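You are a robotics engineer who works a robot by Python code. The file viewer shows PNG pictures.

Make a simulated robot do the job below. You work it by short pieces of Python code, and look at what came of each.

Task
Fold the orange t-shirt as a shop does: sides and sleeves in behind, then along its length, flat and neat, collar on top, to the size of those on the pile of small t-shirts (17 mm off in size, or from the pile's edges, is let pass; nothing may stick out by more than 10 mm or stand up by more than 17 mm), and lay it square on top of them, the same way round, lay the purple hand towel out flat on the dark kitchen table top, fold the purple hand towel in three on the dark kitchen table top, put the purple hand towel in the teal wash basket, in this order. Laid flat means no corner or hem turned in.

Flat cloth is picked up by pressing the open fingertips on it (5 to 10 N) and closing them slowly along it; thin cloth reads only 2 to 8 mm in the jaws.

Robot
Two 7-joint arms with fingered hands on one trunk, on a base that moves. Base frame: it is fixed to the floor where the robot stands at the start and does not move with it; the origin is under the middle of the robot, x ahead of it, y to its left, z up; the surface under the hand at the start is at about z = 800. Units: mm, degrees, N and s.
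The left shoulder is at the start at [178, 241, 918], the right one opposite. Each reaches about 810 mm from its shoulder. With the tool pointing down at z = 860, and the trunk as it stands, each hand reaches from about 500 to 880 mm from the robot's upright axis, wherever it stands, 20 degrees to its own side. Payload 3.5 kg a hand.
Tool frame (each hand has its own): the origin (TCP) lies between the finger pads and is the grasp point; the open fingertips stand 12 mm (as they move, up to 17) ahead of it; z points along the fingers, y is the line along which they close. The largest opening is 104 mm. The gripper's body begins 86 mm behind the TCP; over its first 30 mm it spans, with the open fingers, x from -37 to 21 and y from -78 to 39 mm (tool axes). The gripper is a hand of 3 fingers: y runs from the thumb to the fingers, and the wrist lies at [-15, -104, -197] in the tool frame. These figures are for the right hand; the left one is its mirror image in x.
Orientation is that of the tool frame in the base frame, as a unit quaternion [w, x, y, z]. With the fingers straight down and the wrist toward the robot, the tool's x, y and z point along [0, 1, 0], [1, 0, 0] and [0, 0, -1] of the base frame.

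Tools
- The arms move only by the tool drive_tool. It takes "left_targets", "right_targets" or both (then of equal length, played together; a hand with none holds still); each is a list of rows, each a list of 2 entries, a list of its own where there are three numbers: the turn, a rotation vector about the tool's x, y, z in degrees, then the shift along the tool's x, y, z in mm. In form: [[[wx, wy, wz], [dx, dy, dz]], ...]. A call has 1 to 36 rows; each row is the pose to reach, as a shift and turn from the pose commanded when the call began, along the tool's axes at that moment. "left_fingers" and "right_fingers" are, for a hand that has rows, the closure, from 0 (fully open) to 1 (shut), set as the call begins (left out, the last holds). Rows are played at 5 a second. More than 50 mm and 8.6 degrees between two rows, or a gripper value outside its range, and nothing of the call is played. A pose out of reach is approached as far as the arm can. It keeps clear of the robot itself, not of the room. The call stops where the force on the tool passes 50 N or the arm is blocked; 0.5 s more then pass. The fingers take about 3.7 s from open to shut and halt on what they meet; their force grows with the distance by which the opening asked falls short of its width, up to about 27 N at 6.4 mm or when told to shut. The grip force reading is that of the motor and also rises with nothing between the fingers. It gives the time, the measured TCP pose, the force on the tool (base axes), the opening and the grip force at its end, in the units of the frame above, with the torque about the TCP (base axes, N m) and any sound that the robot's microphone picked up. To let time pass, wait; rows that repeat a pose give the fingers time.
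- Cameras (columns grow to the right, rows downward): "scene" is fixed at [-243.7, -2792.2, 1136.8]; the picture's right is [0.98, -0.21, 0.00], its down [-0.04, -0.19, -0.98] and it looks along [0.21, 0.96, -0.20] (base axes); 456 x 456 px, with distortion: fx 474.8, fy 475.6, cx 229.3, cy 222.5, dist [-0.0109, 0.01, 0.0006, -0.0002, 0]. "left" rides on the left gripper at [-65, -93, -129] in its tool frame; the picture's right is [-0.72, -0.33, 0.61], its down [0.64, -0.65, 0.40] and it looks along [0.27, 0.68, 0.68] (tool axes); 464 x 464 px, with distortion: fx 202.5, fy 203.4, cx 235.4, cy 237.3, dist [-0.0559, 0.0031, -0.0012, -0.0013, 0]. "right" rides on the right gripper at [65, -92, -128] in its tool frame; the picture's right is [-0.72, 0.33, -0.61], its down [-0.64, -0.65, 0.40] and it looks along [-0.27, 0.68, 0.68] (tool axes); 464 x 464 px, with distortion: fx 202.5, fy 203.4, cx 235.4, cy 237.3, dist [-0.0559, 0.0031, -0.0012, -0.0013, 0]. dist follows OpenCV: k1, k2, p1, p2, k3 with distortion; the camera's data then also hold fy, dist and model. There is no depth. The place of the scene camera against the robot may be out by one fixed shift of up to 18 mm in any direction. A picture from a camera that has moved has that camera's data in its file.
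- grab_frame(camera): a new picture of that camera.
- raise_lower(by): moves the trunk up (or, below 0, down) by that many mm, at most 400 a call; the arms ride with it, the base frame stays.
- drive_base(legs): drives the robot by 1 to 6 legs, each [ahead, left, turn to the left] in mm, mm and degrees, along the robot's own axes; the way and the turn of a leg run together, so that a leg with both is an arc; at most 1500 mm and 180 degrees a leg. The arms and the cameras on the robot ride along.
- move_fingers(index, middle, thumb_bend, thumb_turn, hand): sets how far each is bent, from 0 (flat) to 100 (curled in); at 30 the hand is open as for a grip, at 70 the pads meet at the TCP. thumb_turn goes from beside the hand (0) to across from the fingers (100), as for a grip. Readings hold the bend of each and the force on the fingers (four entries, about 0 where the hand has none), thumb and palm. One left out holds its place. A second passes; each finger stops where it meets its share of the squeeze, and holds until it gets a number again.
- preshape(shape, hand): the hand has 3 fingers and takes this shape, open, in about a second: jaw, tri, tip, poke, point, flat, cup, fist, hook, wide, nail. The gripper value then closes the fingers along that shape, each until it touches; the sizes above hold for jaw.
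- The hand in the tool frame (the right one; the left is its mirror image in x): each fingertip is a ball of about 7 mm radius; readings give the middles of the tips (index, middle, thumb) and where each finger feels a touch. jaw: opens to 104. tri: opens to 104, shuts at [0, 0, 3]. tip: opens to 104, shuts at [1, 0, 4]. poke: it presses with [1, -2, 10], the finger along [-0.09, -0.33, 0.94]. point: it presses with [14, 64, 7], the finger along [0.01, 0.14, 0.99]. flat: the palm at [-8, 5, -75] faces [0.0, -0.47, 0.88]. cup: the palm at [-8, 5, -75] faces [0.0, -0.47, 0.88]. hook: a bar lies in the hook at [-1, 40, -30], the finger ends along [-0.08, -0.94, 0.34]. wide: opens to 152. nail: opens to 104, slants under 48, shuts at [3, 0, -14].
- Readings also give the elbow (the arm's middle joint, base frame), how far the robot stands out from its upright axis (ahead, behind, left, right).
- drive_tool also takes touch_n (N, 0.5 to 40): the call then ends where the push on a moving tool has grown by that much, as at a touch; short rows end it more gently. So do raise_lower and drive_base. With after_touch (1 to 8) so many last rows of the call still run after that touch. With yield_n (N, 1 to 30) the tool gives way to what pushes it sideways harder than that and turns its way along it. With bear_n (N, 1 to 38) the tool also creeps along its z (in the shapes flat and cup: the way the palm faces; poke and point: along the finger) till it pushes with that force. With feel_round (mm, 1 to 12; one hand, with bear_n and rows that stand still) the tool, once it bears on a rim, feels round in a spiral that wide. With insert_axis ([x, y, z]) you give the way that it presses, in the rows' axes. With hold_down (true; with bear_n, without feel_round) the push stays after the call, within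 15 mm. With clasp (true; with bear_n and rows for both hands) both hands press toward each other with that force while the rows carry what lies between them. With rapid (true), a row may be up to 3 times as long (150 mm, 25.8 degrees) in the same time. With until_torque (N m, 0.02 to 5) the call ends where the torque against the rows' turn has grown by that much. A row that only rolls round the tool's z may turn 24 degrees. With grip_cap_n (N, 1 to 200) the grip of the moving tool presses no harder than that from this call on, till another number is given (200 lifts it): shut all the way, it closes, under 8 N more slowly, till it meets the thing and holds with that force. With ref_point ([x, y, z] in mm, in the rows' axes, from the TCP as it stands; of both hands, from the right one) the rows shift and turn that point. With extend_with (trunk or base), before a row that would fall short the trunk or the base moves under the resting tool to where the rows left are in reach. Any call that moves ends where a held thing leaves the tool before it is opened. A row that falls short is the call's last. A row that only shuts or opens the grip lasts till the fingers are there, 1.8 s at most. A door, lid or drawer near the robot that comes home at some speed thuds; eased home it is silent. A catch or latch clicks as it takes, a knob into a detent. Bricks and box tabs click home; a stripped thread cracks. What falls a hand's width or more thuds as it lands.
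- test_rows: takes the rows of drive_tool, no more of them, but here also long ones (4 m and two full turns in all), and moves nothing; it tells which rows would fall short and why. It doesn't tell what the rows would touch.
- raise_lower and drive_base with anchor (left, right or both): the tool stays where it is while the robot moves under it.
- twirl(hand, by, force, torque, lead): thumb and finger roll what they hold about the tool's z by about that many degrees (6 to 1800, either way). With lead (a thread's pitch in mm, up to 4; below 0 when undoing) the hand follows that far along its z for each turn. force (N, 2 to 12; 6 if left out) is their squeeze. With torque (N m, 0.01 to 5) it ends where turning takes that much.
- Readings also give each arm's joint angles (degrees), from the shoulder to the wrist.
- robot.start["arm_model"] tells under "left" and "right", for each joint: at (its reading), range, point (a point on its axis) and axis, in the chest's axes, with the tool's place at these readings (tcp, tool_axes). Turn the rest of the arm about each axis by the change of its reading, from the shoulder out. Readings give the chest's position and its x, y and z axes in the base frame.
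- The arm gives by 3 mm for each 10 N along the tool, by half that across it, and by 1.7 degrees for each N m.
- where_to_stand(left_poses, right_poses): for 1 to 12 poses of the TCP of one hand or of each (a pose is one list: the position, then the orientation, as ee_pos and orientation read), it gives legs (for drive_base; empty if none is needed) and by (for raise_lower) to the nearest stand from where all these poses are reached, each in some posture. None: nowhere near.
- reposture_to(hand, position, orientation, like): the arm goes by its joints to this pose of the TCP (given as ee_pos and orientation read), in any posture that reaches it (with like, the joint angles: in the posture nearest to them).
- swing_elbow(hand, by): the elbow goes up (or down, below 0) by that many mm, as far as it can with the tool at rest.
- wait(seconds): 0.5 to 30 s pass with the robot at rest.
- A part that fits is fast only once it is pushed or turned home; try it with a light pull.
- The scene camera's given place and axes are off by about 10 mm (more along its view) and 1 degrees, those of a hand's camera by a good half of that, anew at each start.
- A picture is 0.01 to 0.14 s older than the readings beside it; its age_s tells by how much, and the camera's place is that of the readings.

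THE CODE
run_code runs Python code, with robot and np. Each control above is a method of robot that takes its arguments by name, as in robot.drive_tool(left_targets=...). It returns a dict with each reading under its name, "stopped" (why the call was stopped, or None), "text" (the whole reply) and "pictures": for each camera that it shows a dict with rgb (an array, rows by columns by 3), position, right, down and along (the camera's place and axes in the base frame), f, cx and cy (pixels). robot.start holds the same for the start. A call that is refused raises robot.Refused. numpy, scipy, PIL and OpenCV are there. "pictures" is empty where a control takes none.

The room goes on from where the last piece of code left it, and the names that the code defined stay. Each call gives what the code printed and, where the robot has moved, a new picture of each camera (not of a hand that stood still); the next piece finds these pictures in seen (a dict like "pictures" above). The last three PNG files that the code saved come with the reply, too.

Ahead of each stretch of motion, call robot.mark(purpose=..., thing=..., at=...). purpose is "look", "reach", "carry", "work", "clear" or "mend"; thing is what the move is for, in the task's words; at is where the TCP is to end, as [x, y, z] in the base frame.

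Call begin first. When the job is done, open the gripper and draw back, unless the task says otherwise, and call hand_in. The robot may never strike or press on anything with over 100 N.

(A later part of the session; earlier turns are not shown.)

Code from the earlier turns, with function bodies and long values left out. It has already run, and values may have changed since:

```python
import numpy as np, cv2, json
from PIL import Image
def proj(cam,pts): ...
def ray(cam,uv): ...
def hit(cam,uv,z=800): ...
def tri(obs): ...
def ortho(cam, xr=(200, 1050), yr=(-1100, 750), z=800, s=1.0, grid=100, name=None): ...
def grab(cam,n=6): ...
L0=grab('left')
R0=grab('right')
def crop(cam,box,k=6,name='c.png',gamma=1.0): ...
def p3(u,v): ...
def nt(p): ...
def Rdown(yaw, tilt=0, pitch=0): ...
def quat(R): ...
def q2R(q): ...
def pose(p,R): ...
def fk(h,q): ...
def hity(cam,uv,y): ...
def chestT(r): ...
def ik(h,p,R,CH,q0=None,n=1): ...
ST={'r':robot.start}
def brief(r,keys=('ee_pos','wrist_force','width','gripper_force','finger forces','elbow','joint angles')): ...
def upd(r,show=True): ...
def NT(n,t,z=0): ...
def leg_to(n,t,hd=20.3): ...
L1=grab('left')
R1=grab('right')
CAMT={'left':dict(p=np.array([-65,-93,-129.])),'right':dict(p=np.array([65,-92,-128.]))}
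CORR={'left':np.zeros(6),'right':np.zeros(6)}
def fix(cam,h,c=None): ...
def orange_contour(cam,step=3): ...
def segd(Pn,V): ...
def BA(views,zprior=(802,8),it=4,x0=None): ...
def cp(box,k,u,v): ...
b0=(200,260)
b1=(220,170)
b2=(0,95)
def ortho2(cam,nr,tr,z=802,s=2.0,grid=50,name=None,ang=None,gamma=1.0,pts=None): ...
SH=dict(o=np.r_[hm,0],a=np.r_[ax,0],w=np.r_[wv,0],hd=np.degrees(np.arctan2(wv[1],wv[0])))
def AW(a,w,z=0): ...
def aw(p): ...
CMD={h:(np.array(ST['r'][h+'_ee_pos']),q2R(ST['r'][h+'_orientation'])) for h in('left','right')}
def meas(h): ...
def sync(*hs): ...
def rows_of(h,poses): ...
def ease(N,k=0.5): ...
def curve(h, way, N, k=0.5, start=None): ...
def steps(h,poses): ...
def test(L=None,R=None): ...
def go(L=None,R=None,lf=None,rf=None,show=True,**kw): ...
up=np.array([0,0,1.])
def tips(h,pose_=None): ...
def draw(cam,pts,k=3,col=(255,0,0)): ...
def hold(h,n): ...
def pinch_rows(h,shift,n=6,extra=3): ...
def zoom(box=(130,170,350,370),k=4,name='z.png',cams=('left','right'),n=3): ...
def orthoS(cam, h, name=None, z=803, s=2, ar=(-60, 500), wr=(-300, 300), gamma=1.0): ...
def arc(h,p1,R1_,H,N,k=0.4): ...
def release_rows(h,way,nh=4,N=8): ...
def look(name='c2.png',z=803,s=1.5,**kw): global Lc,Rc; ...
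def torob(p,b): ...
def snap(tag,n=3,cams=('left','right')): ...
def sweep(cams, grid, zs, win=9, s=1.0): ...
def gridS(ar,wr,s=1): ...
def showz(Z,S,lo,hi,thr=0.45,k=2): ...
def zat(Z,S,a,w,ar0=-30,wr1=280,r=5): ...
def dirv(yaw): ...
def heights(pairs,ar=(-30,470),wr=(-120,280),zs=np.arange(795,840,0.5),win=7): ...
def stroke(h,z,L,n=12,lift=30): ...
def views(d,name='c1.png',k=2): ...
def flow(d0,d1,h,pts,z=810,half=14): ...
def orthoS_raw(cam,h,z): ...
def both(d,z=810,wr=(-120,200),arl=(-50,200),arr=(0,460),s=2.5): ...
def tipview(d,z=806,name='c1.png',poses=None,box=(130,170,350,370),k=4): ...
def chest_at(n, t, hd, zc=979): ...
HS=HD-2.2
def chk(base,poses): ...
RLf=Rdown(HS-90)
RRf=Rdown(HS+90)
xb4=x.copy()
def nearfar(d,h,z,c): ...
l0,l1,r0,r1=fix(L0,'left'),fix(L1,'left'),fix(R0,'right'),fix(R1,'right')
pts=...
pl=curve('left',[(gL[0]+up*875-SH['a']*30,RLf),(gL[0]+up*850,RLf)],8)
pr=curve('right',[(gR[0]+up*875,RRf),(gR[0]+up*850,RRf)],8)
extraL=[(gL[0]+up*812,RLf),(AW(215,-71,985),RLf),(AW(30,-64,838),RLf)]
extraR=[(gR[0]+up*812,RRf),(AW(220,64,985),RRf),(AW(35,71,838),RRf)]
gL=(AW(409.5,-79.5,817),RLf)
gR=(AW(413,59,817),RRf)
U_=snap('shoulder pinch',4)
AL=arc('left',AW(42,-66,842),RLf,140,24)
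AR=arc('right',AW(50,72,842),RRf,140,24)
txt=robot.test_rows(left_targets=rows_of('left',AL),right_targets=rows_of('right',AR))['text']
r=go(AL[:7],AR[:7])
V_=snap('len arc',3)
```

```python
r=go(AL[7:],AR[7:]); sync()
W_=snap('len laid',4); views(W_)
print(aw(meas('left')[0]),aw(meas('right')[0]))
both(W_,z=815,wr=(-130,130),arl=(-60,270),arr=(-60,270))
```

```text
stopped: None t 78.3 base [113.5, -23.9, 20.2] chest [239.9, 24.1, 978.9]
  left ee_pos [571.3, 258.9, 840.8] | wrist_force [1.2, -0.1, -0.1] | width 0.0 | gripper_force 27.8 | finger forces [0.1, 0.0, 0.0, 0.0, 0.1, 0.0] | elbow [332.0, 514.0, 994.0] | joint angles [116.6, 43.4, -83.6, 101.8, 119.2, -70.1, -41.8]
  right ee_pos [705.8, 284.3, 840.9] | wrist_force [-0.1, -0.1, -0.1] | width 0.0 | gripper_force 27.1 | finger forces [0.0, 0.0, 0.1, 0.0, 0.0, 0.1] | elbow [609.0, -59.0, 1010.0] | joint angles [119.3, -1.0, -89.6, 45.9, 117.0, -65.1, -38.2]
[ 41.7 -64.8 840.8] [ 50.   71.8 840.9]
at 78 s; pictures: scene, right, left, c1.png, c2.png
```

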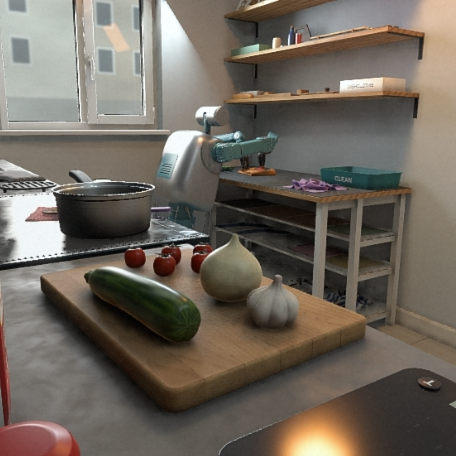

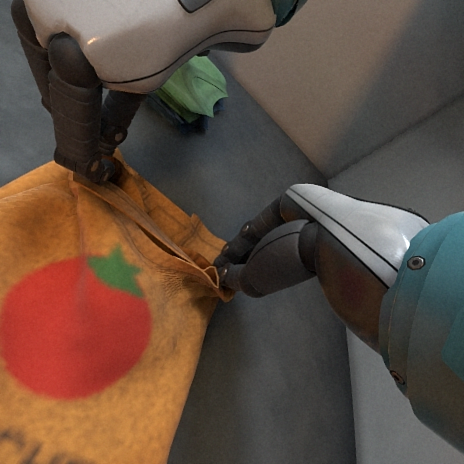

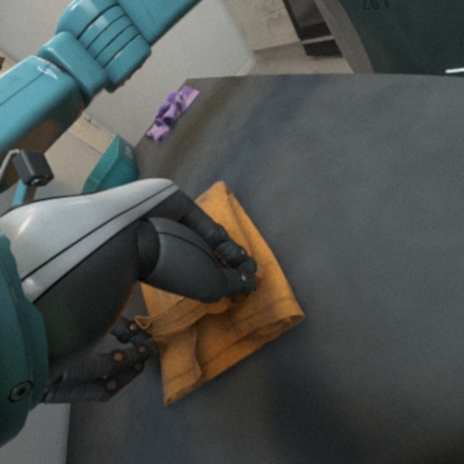

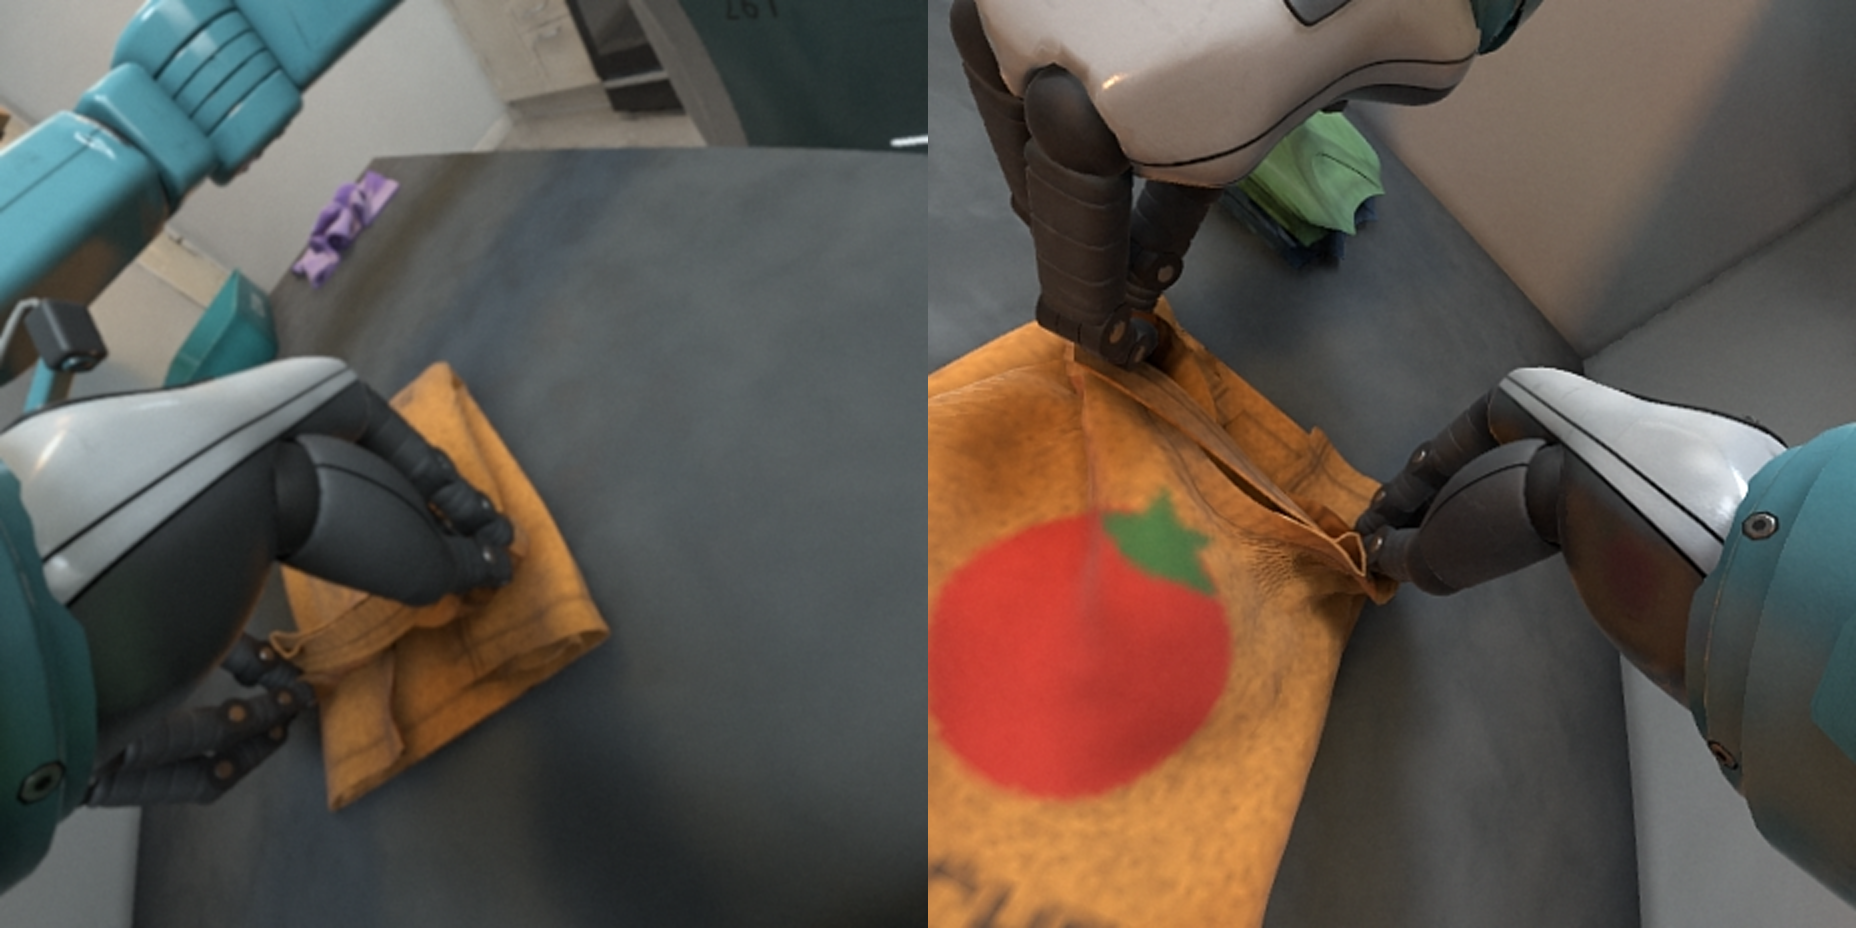

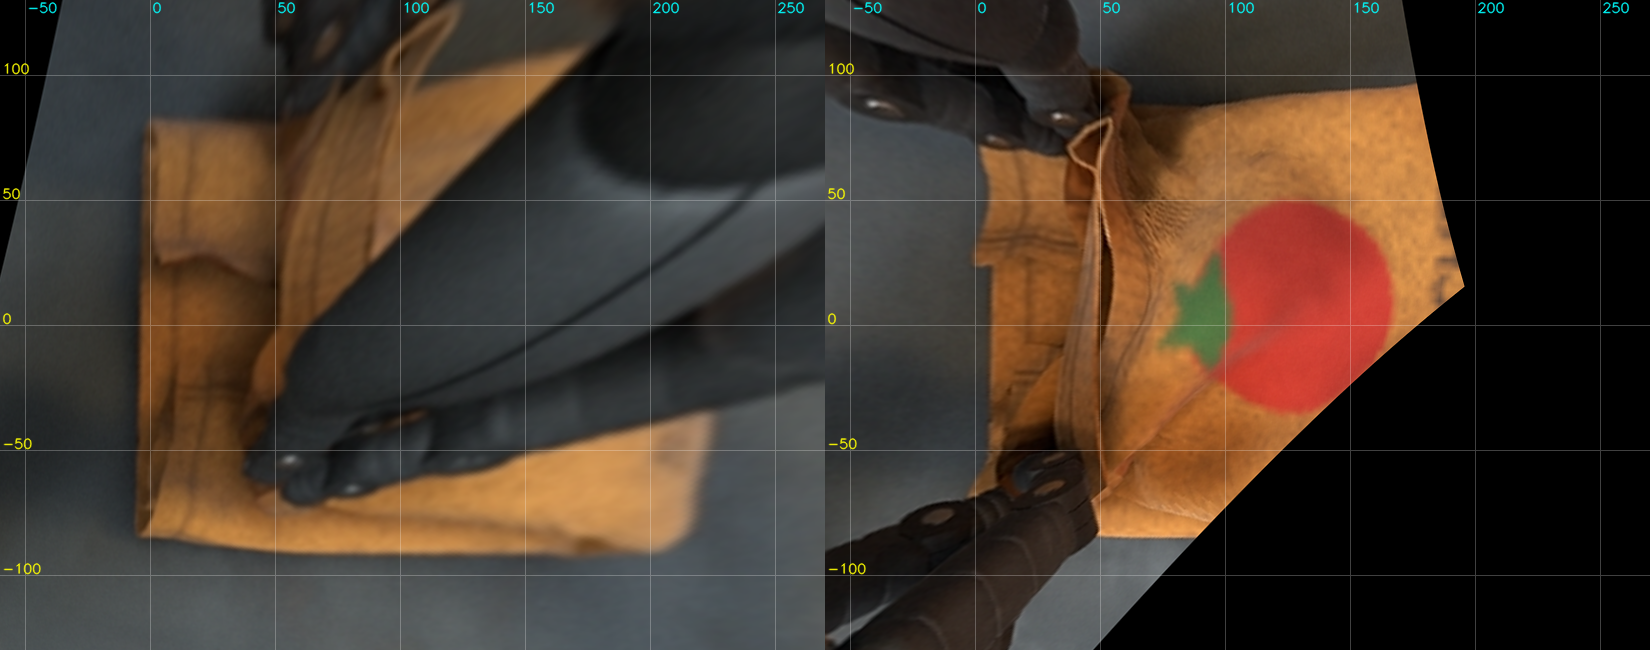

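```python
pl=curve('left',[(AW(33,-68,837),RLf)],4); pr=curve('right',[(AW(31,71,837),RRf)],4)
r=go(pl,pr,show=False)
robot.mark(purpose='clear',thing='orange t-shirt',at=[float(v) for v in AW(-10,71,880)])
da=[0,-3,-8,-14,-22,-32,-40,-44,-45];dz=[0,0,0,1,3,9,20,35,48]
pl=[(AW(33+a,-68,837+z),RLf) for a,z in zip(da,dz)];pr=[(AW(31+a,71,837+z),RRf) for a,z in zip(da,dz)]
txt=robot.test_rows(left_targets=rows_of('left',pl),right_targets=rows_of('right',pr))['text'];print(txt)
r=go(pl,pr,lf=0.74,rf=0.74); sync()
X_=snap('len released',4); views(X_)
both(X_,z=820,wr=(-130,130),arl=(-60,270),arr=(-60,270))
```

```text
right hand would fall short: row 7, 8, 9 (row 7: the arm is stretched; short by 14.0 mm and 0.0 degrees; no clear posture reaches the last pose from here; it does with the base 100.0 mm ahead and 0.0 to the left; it does with the tool turned by [29.0, 6.0, 0.0] degrees about the base axes; with extend_with the robot looks for a place from which the rows are in reach)
left fingertips at the last pose, as now bent (base frame): [[550.0, 306.0, 881.0], [568.0, 311.0, 882.0], [555.0, 318.0, 881.0]]
right fingertips at the last pose, as now bent (base frame): [[682.0, 347.0, 881.0], [697.0, 351.0, 882.0], [691.0, 340.0, 882.0]]
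stopped: None t 82.2 base [113.5, -23.9, 20.2] chest [239.9, 24.2, 978.9]
  left ee_pos [556.1, 304.7, 857.6] | wrist_force [1.0, -0.1, -0.7] | width 27.2 | gripper_force 0.0 | finger forces [0.1, 0.1, 0.0, 0.0, 0.0, 0.0] | elbow [303.0, 529.0, 994.0] | joint angles [116.7, 49.5, -80.7, 100.9, 122.1, -76.0, -46.6]
  right ee_pos [691.9, 332.5, 845.9] | wrist_force [0.0, -0.5, -0.1] | width 28.8 | gripper_force 0.1 | finger forces [0.0, 0.0, 0.0, 0.1, 0.1, 0.0] | elbow [551.0, 21.0, 1009.0] | joint angles [119.4, -19.8, -86.0, 15.5, 117.7, -71.7, -49.0]
  ! left off by [  1.1  -5.5 -27.4]
  ! right off by [  2.6 -13.7 -39.1]
at 82 s; pictures: scene, right, left, c1.png, c2.png
```

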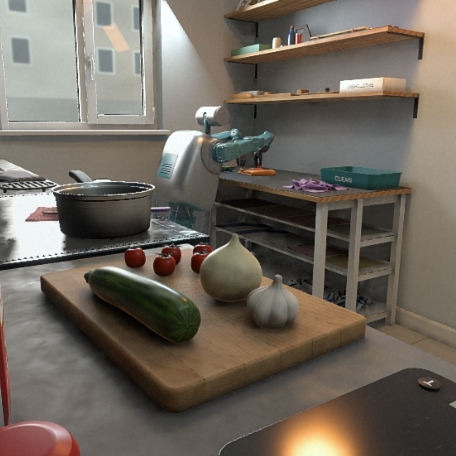

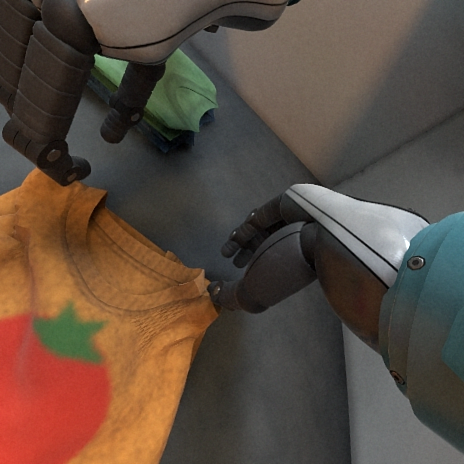

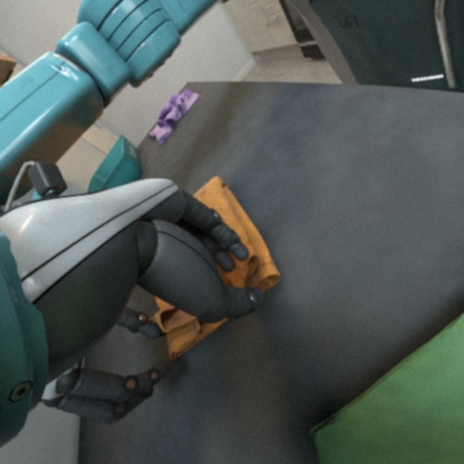

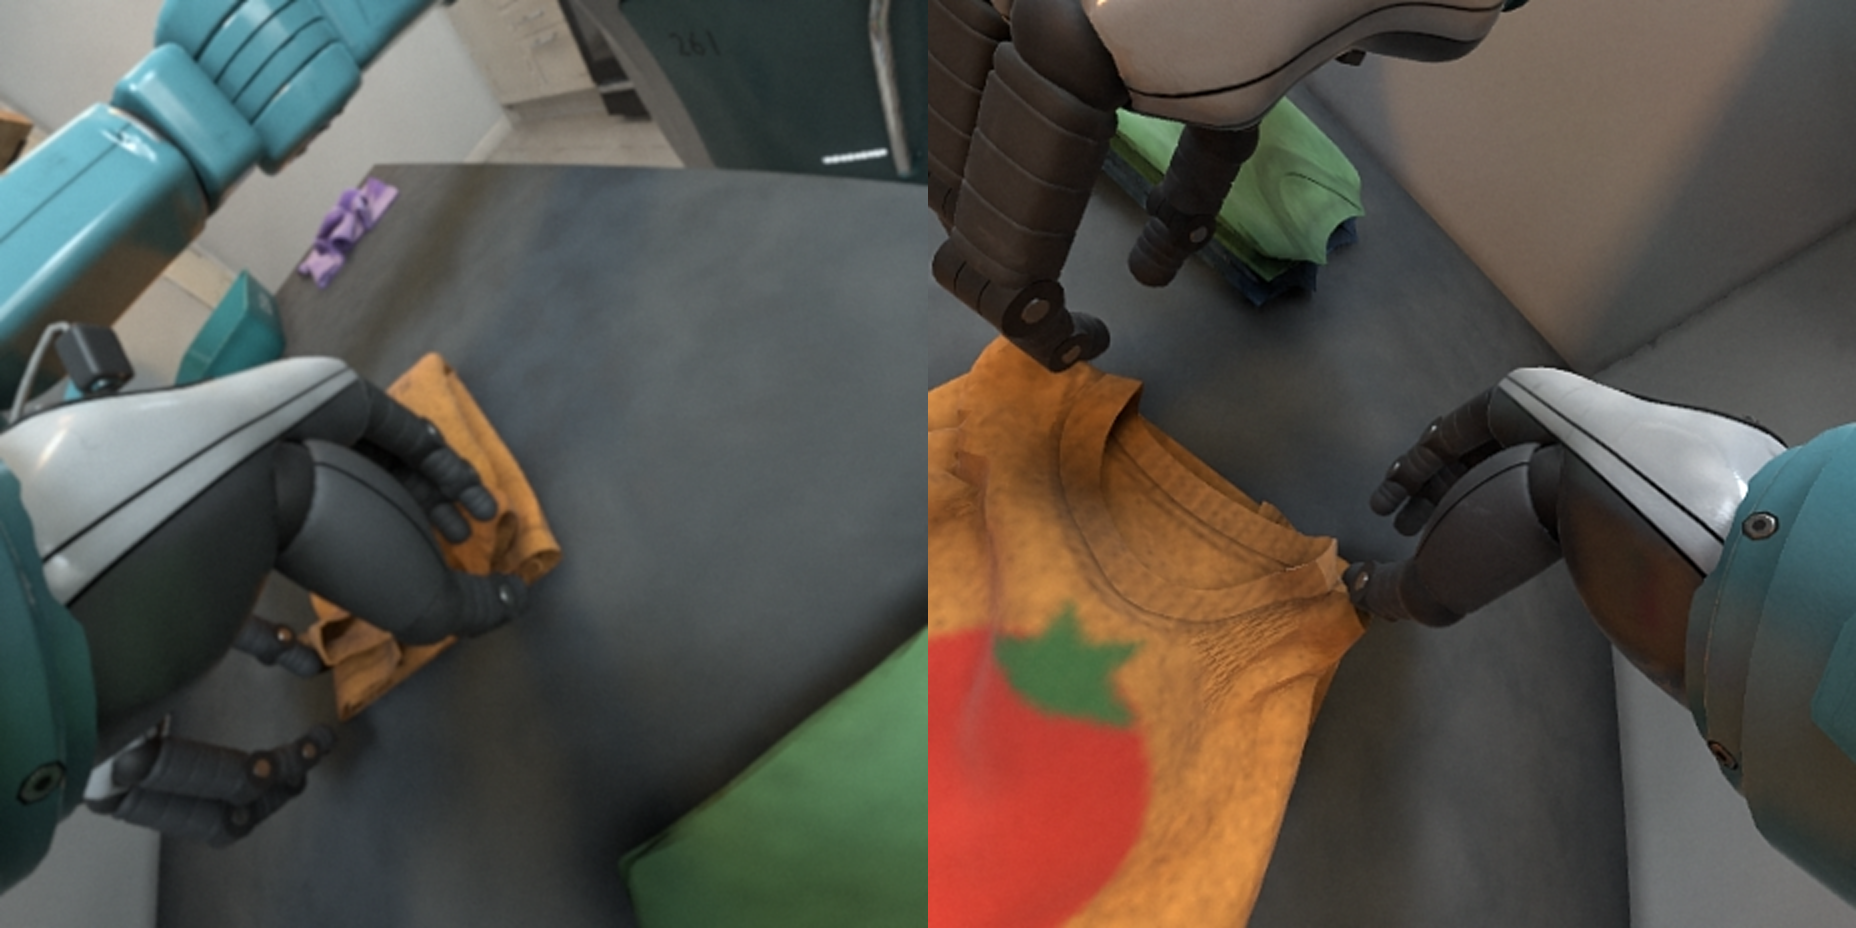

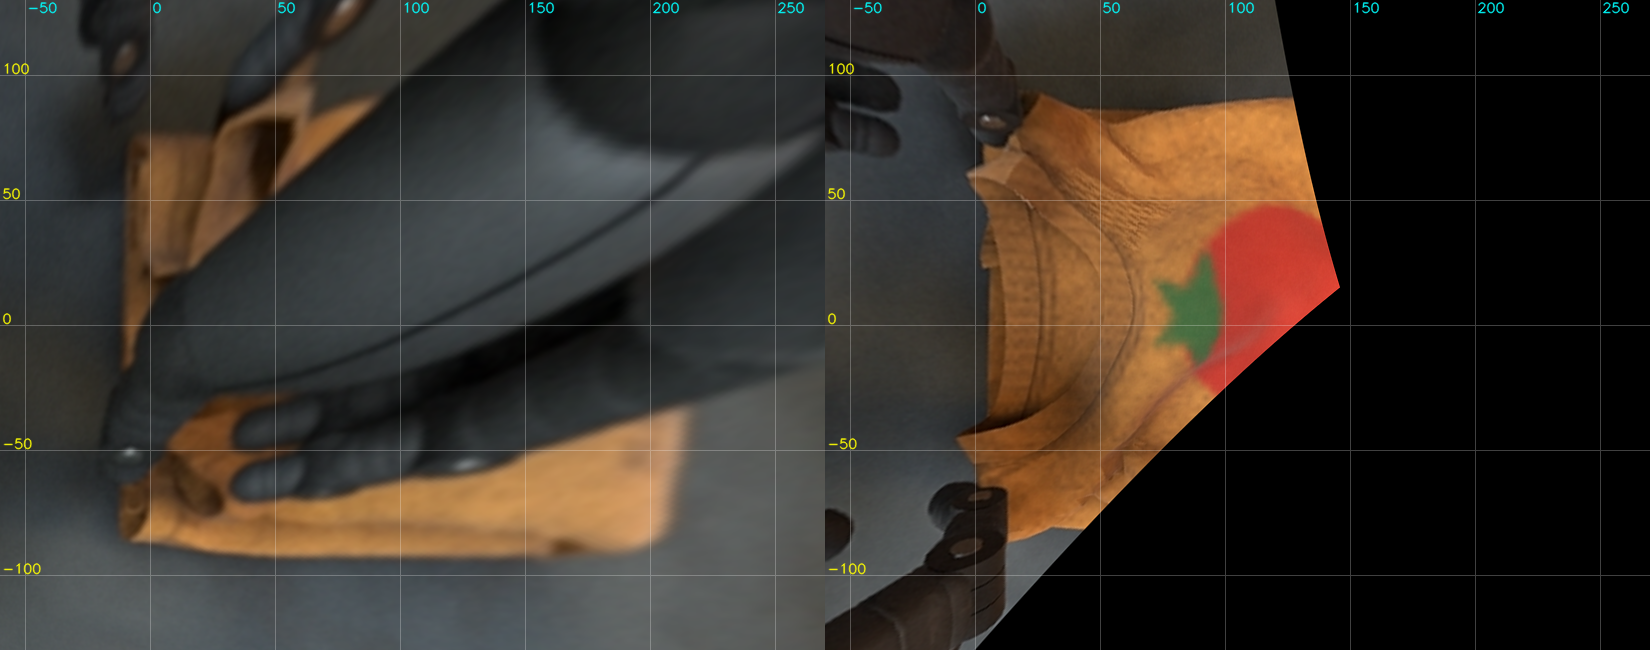

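```python
def chk2(base,poses):
    CH=chest_at(*base); out=[]
    for nm,h,p,R in poses:
        e,q,el=ik(h,p,R,CH,q0=ST['r'][h+'_joint angles'],n=3); out.append(f"{nm}:{e:.0f}(j2 {q[1]:.0f} j4 {q[3]:.0f},j6 {q[5]:.0f},j7 {q[6]:.0f},el t {nt(el)[1]:.0f} z {el[2]:.0f})")
    print(base,' '.join(out))
def RLs(hd,sp=10,tl=10): return Rdown(hd-sp,tilt=-tl)
def RRs(hd,sp=10,tl=10): return Rdown(hd+sp,tilt=tl)
print('wrist offsets',RLs(0)@np.array([15,-104,-197]),RRs(0)@np.array([-15,-104,-197]),'cams',RLs(0)@CAMT['left']['p'],RRs(0)@CAMT['right']['p'])
pk=[('Lp','left',AW(20,-64,813),RLs(HS+90)),('Rp','right',AW(22,72,813),RRs(HS+90)),('Lh','left',NT(480,350,1070),RLs(21.5)),('Rh','right',NT(482,214,1070),RRs(21.5)),('Lq','left',NT(635,355,860),RLs(21.5)),('Rq','right',NT(638,220,860),RRs(21.5))]
for b in[(90,-100,45),(90,-120,50),(70,-100,50),(90,-140,55),(90,-60,50)]: chk2(b,pk)
```

```text
wrist offsets [-93.9  66.3 191.4] [-93.9 -66.3 191.4] cams [-98.8 -24.8 138.3] [-97.9  25.2 137.3]
(90, -100, 45) Lp:0(j2 -10 j4 85,j6 -109,j7 140,el t 232 z 1018) Rp:0(j2 32 j4 62,j6 -70,j7 -38,el t -264 z 984) Lh:0(j2 56 j4 90,j6 -89,j7 14,el t 461 z 1083) Rh:0(j2 -7 j4 74,j6 -91,j7 98,el t -121 z 1211) Lq:0(j2 44 j4 80,j6 -61,j7 6,el t 451 z 1009) Rq:0(j2 -3 j4 85,j6 -61,j7 105,el t -115 z 1137)
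(90, -120, 50) Lp:0(j2 -14 j4 80,j6 -106,j7 134,el t 218 z 1016) Rp:0(j2 39 j4 67,j6 -69,j7 -35,el t -273 z 982) Lh:0(j2 48 j4 82,j6 -88,j7 9,el t 437 z 1092) Rh:0(j2 -5 j4 75,j6 -92,j7 100,el t -118 z 1212) Lq:0(j2 34 j4 69,j6 -61,j7 -2,el t 420 z 1013) Rq:0(j2 7 j4 87,j6 -76,j7 105,el t -122 z 1091)
(70, -100, 50) Lp:0(j2 -20 j4 70,j6 -102,j7 132,el t 205 z 1026) Rp:0(j2 39 j4 62,j6 -72,j7 -40,el t -256 z 983) Lh:0(j2 45 j4 82,j6 -85,j7 11,el t 449 z 1100) Rh:0(j2 0 j4 80,j6 -93,j7 100,el t -116 z 1208) Lq:0(j2 29 j4 66,j6 -60,j7 -0,el t 426 z 1016) Rq:0(j2 11 j4 90,j6 -74,j7 104,el t -123 z 1094)
(90, -140, 55) Lp:0(j2 -18 j4 74,j6 -103,j7 129,el t 200 z 1016) Rp:0(j2 46 j4 72,j6 -68,j7 -32,el t -281 z 980) Lh:0(j2 40 j4 73,j6 -86,j7 3,el t 408 z 1102) Rh:0(j2 -3 j4 76,j6 -91,j7 101,el t -119 z 1218) Lq:0(j2 22 j4 55,j6 -63,j7 -11,el t 381 z 1014) Rq:0(j2 12 j4 90,j6 -77,j7 107,el t -120 z 1089)
(90, -60, 50) Lp:6(j2 -23 j4 72,j6 -109,j7 135,el t 231 z 1005) Rp:0(j2 49 j4 75,j6 -72,j7 -36,el t -266 z 973) Lh:0(j2 47 j4 92,j6 -83,j7 19,el t 490 z 1104) Rh:0(j2 6 j4 91,j6 -94,j7 105,el t -110 z 1220) Lq:0(j2 32 j4 79,j6 -58,j7 12,el t 476 z 1017) Rq:0(j2 17 j4 103,j6 -75,j7 110,el t -117 z 1108)
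at 82 s; pictures: none, as the robot has not moved
```

```python
pl=curve('left',[(AW(-10,-85,895),Rdown(HS-80)),(AW(0,-130,915),Rdown(HS+5))],14,k=.3)
pr=curve('right',[(AW(3,74,872),Rdown(HS+80)),(AW(25,85,895),Rdown(HS+76)),(AW(55,85,905),Rdown(HS+80))],14,k=0)
print(steps('left',pl),steps('right',pr))
txt=robot.test_rows(left_targets=rows_of('left',pl),right_targets=rows_of('right',pr))['text'];print(txt)
if 'fall short' not in txt:
    robot.mark(purpose='clear',thing='orange t-shirt',at=[float(v) for v in pr[-1][0]])
    r=go(pl,pr); sync()
    Y_=snap('folded',4); views(Y_)
    both(Y_,z=820,wr=(-130,130),arl=(-60,270),arr=(-60,270))
```

```text
(np.float64(13.590256043164148), np.float64(9.04868779810095)) (np.float64(8.436824194502382), np.float64(1.9904242016656195))
every row is in reach
left fingertips at the last pose, as now bent (base frame): [[520.0, 284.0, 911.0], [514.0, 300.0, 911.0], [477.0, 278.0, 912.0]]
right fingertips at the last pose, as now bent (base frame): [[713.0, 304.0, 901.0], [730.0, 304.0, 901.0], [721.0, 261.0, 902.0]]
Traceback (most recent call last):
  File "code45", line 8, in <module>
    r=go(pl,pr); sync()
  File "code11", line 36, in go
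    r=upd(robot.drive_tool(**kw),show)
          ~~~~~~~~~~~~~~~~^^^^^^
Refused: row 6 steps farther than a row can; nothing moved
at 82 s; pictures: scene
```

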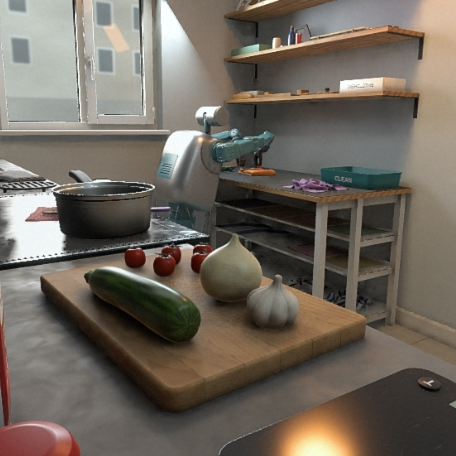

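```python
def plan(L=None,R=None,nmin=4,k=.3,vmax=42,wmax=8.2):
    for N in range(nmin,37):
        pl=curve('left',L,N,k=k) if L else None; pr=curve('right',R,N,k=k) if R else None
        if all(steps(h,p)[0]<=vmax and steps(h,p)[1]<=wmax for h,p in(('left',pl),('right',pr)) if p): return pl,pr
    raise ValueError('too long')
def ok(pl,pr,xl=(),xr=(),quiet=False):
    kw={}
    if pl: kw['left_targets']=rows_of('left',list(pl)+list(xl))
    if pr: kw['right_targets']=rows_of('right',list(pr)+list(xr))
    t=robot.test_rows(**kw)['text']; good='fall short' not in t
    if not good or not quiet: print('\n'.join(l for l in t.split('\n') if 'fingertips at' not in l))
    return good
pl,pr=plan([(AW(-10,-85,895),Rdown(HS-80)),(AW(0,-130,915),Rdown(HS+5))],[(AW(3,74,872),Rdown(HS+80)),(AW(25,85,895),Rdown(HS+76)),(AW(55,85,905),Rdown(HS+80))])
if ok(pl,pr):
    robot.mark(purpose='clear',thing='orange t-shirt',at=[float(v) for v in pr[-1][0]])
    r=go(pl,pr); sync()
    Y_=snap('folded',4); views(Y_)
    both(Y_,z=820,wr=(-130,130),arl=(-60,270),arr=(-60,270))
```

```text
every row is in reach
stopped: None t 85.9 base [113.5, -23.9, 20.3] chest [239.9, 24.1, 979.2]
  left ee_pos [498.2, 284.5, 915.0] | wrist_force [0.9, 0.3, -1.1] | width 27.2 | gripper_force 0.1 | finger forces [0.1, 0.1, 0.1, 0.0, 0.0, 0.1] | elbow [269.0, 518.0, 1090.0] | joint angles [145.0, 50.1, -89.3, 138.3, 86.6, -88.1, 85.3]
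  right ee_pos [719.9, 283.2, 904.6] | wrist_force [0.2, 0.2, 0.1] | width 28.8 | gripper_force 0.1 | finger forces [0.0, 0.0, 0.0, 0.1, 0.0, 0.0] | elbow [601.0, -59.0, 1047.0] | joint angles [126.5, -1.6, -90.1, 43.0, 117.1, -66.8, -27.9]
at 86 s; pictures: scene, right, left, c1.png, c2.png
```

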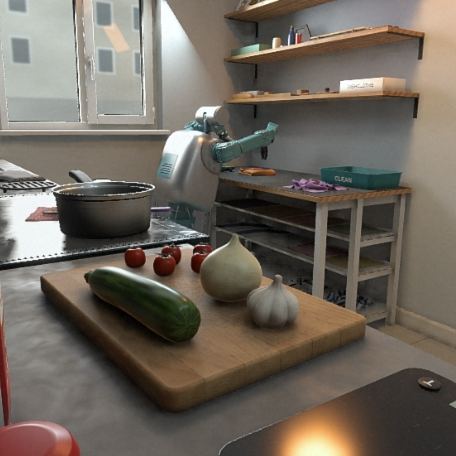

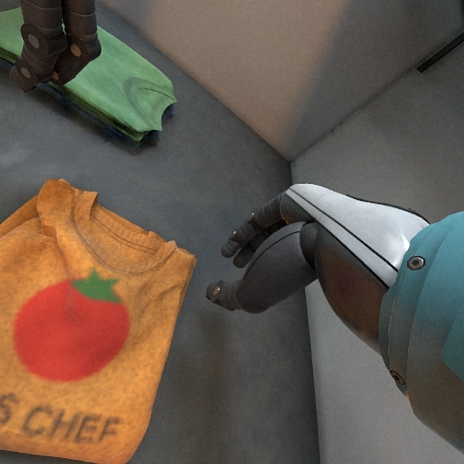

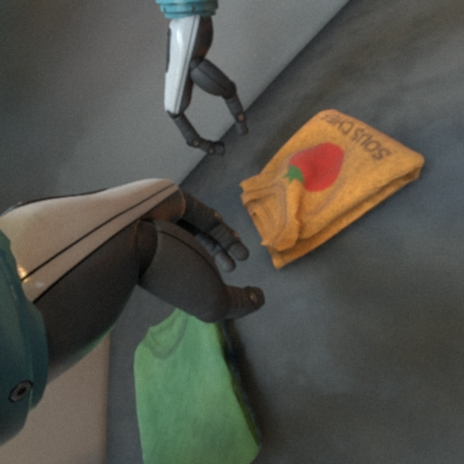

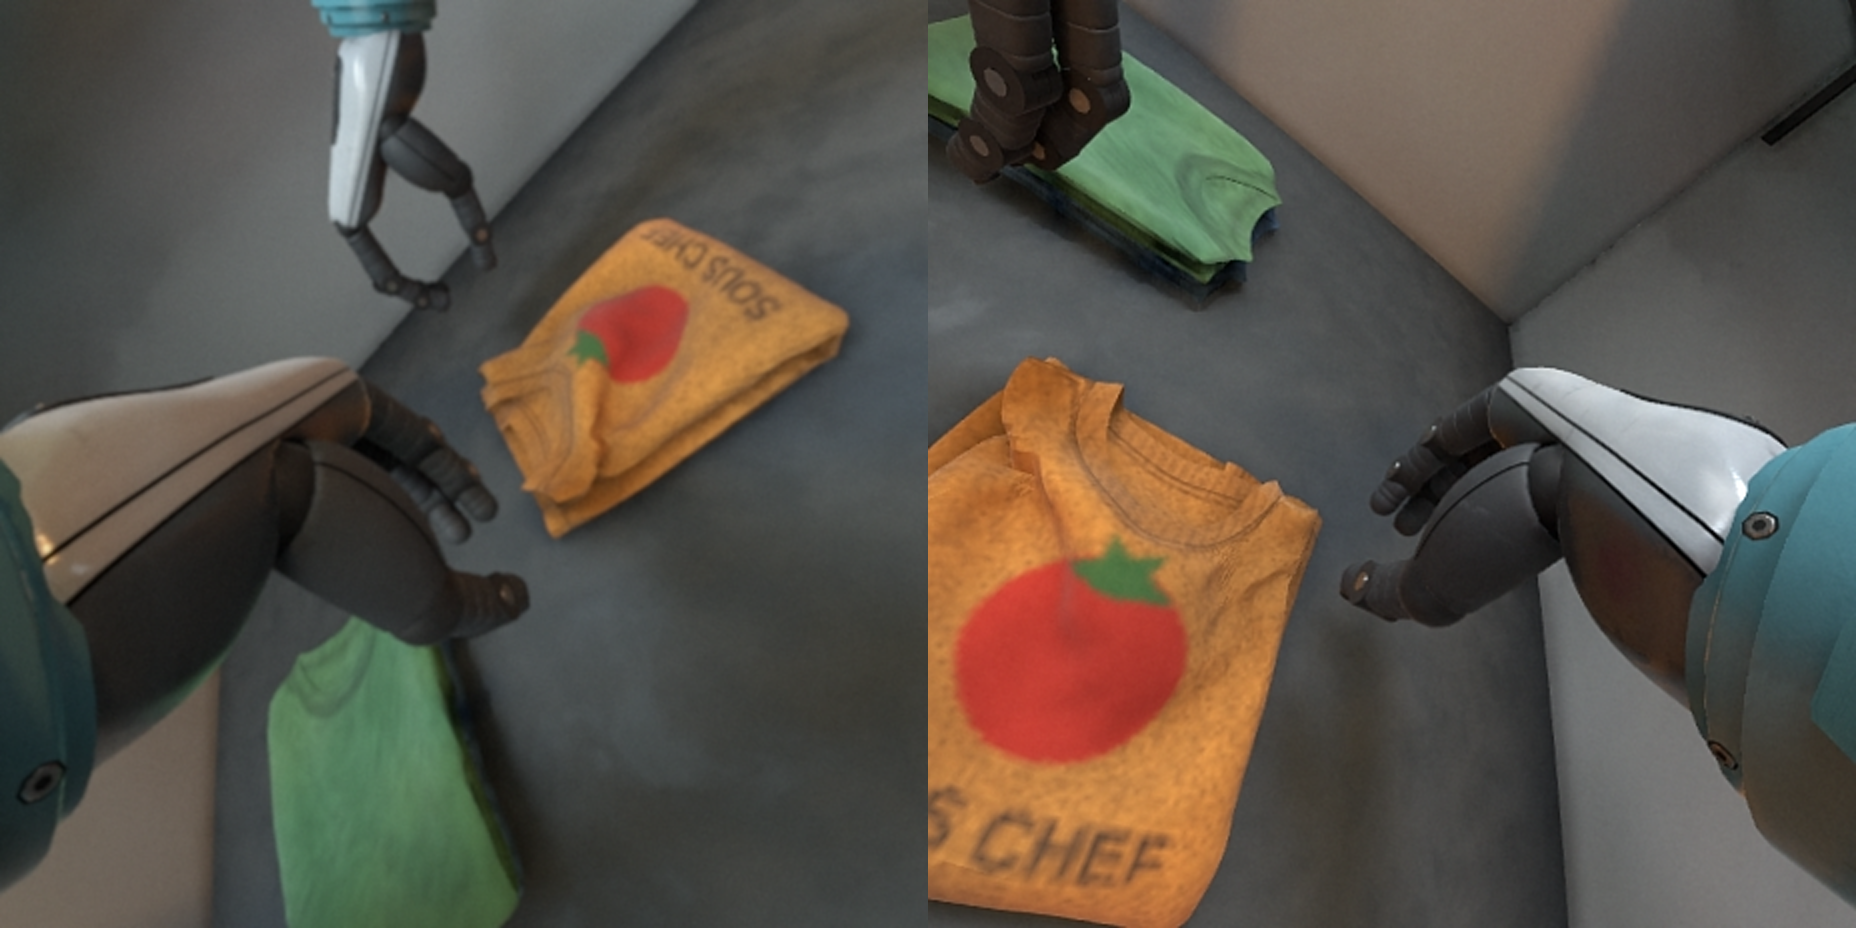

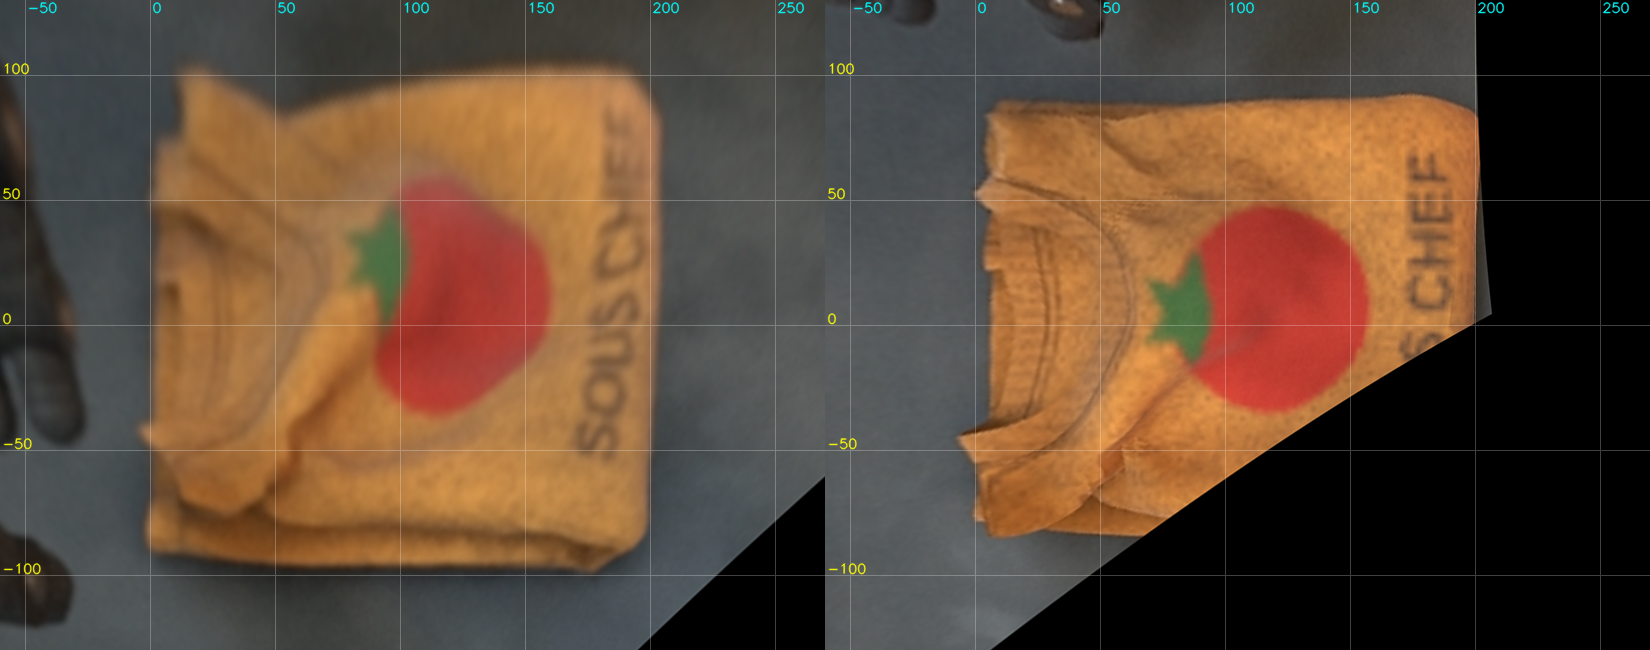

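```python
Z,S=heights([(Y_,'left'),(Y_,'right')],ar=(-30,230),wr=(-120,120),zs=np.arange(795,865,0.5),win=9)
Image.fromarray(np.hstack([showz(Z,S,800,860,thr=.3,k=3),orthoS(Y_['right'],'right',s=3,z=828,ar=(-30,230),wr=(-120,120))])).save('c2.png')
for w in(80,60,30,0,-30,-60,-75): print(w,[zat(Z,S,a,w,wr1=120,r=3) for a in(15,35,60,90,120,150,180)])
crop(Y_['left'],(225,95,440,285),6,'c1.png'); crop(Y_['right'],(0,165,210,464),4,'c3.png')
```

```text
80 [(836.0, 0.74), (804.2, 0.44), (822.5, 0.54), (826.5, 0.89), (830.0, 0.93), (832.0, 0.87), (830.5, 0.79)]
60 [(840.5, 0.85), (825.0, 0.46), (823.5, 0.66), (802.0, 0.56), (826.0, 0.46), (832.0, 0.37), (838.0, 0.42)]
30 [(817.5, 0.49), (816.0, 0.53), (825.0, 0.48), (837.0, 0.68), (830.8, 0.26), (825.0, 0.84), (836.0, 0.54)]
0 [(811.0, 0.64), (815.0, 0.65), (810.0, 0.62), (841.5, 0.9), (829.5, 0.8), (828.2, 0.84), (797.5, 0.48)]
-30 [(819.5, 0.46), (828.5, 0.45), (829.2, 0.76), (820.0, 0.68), (820.0, 0.79), (807.5, 0.54), (818.5, 0.08)]
-60 [(826.5, 0.58), (838.0, 0.59), (820.0, 0.67), (819.5, 0.59), (832.2, 0.4), (812.8, 0.0), (795.5, 0.0)]
-75 [(835.0, 0.5), (827.5, 0.53), (814.0, 0.7), (811.0, 0.61), (795.0, 0.09), (812.5, 0.0), (795.0, 0.0)]
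at 86 s; pictures: c2.png, c1.png, c3.png
```

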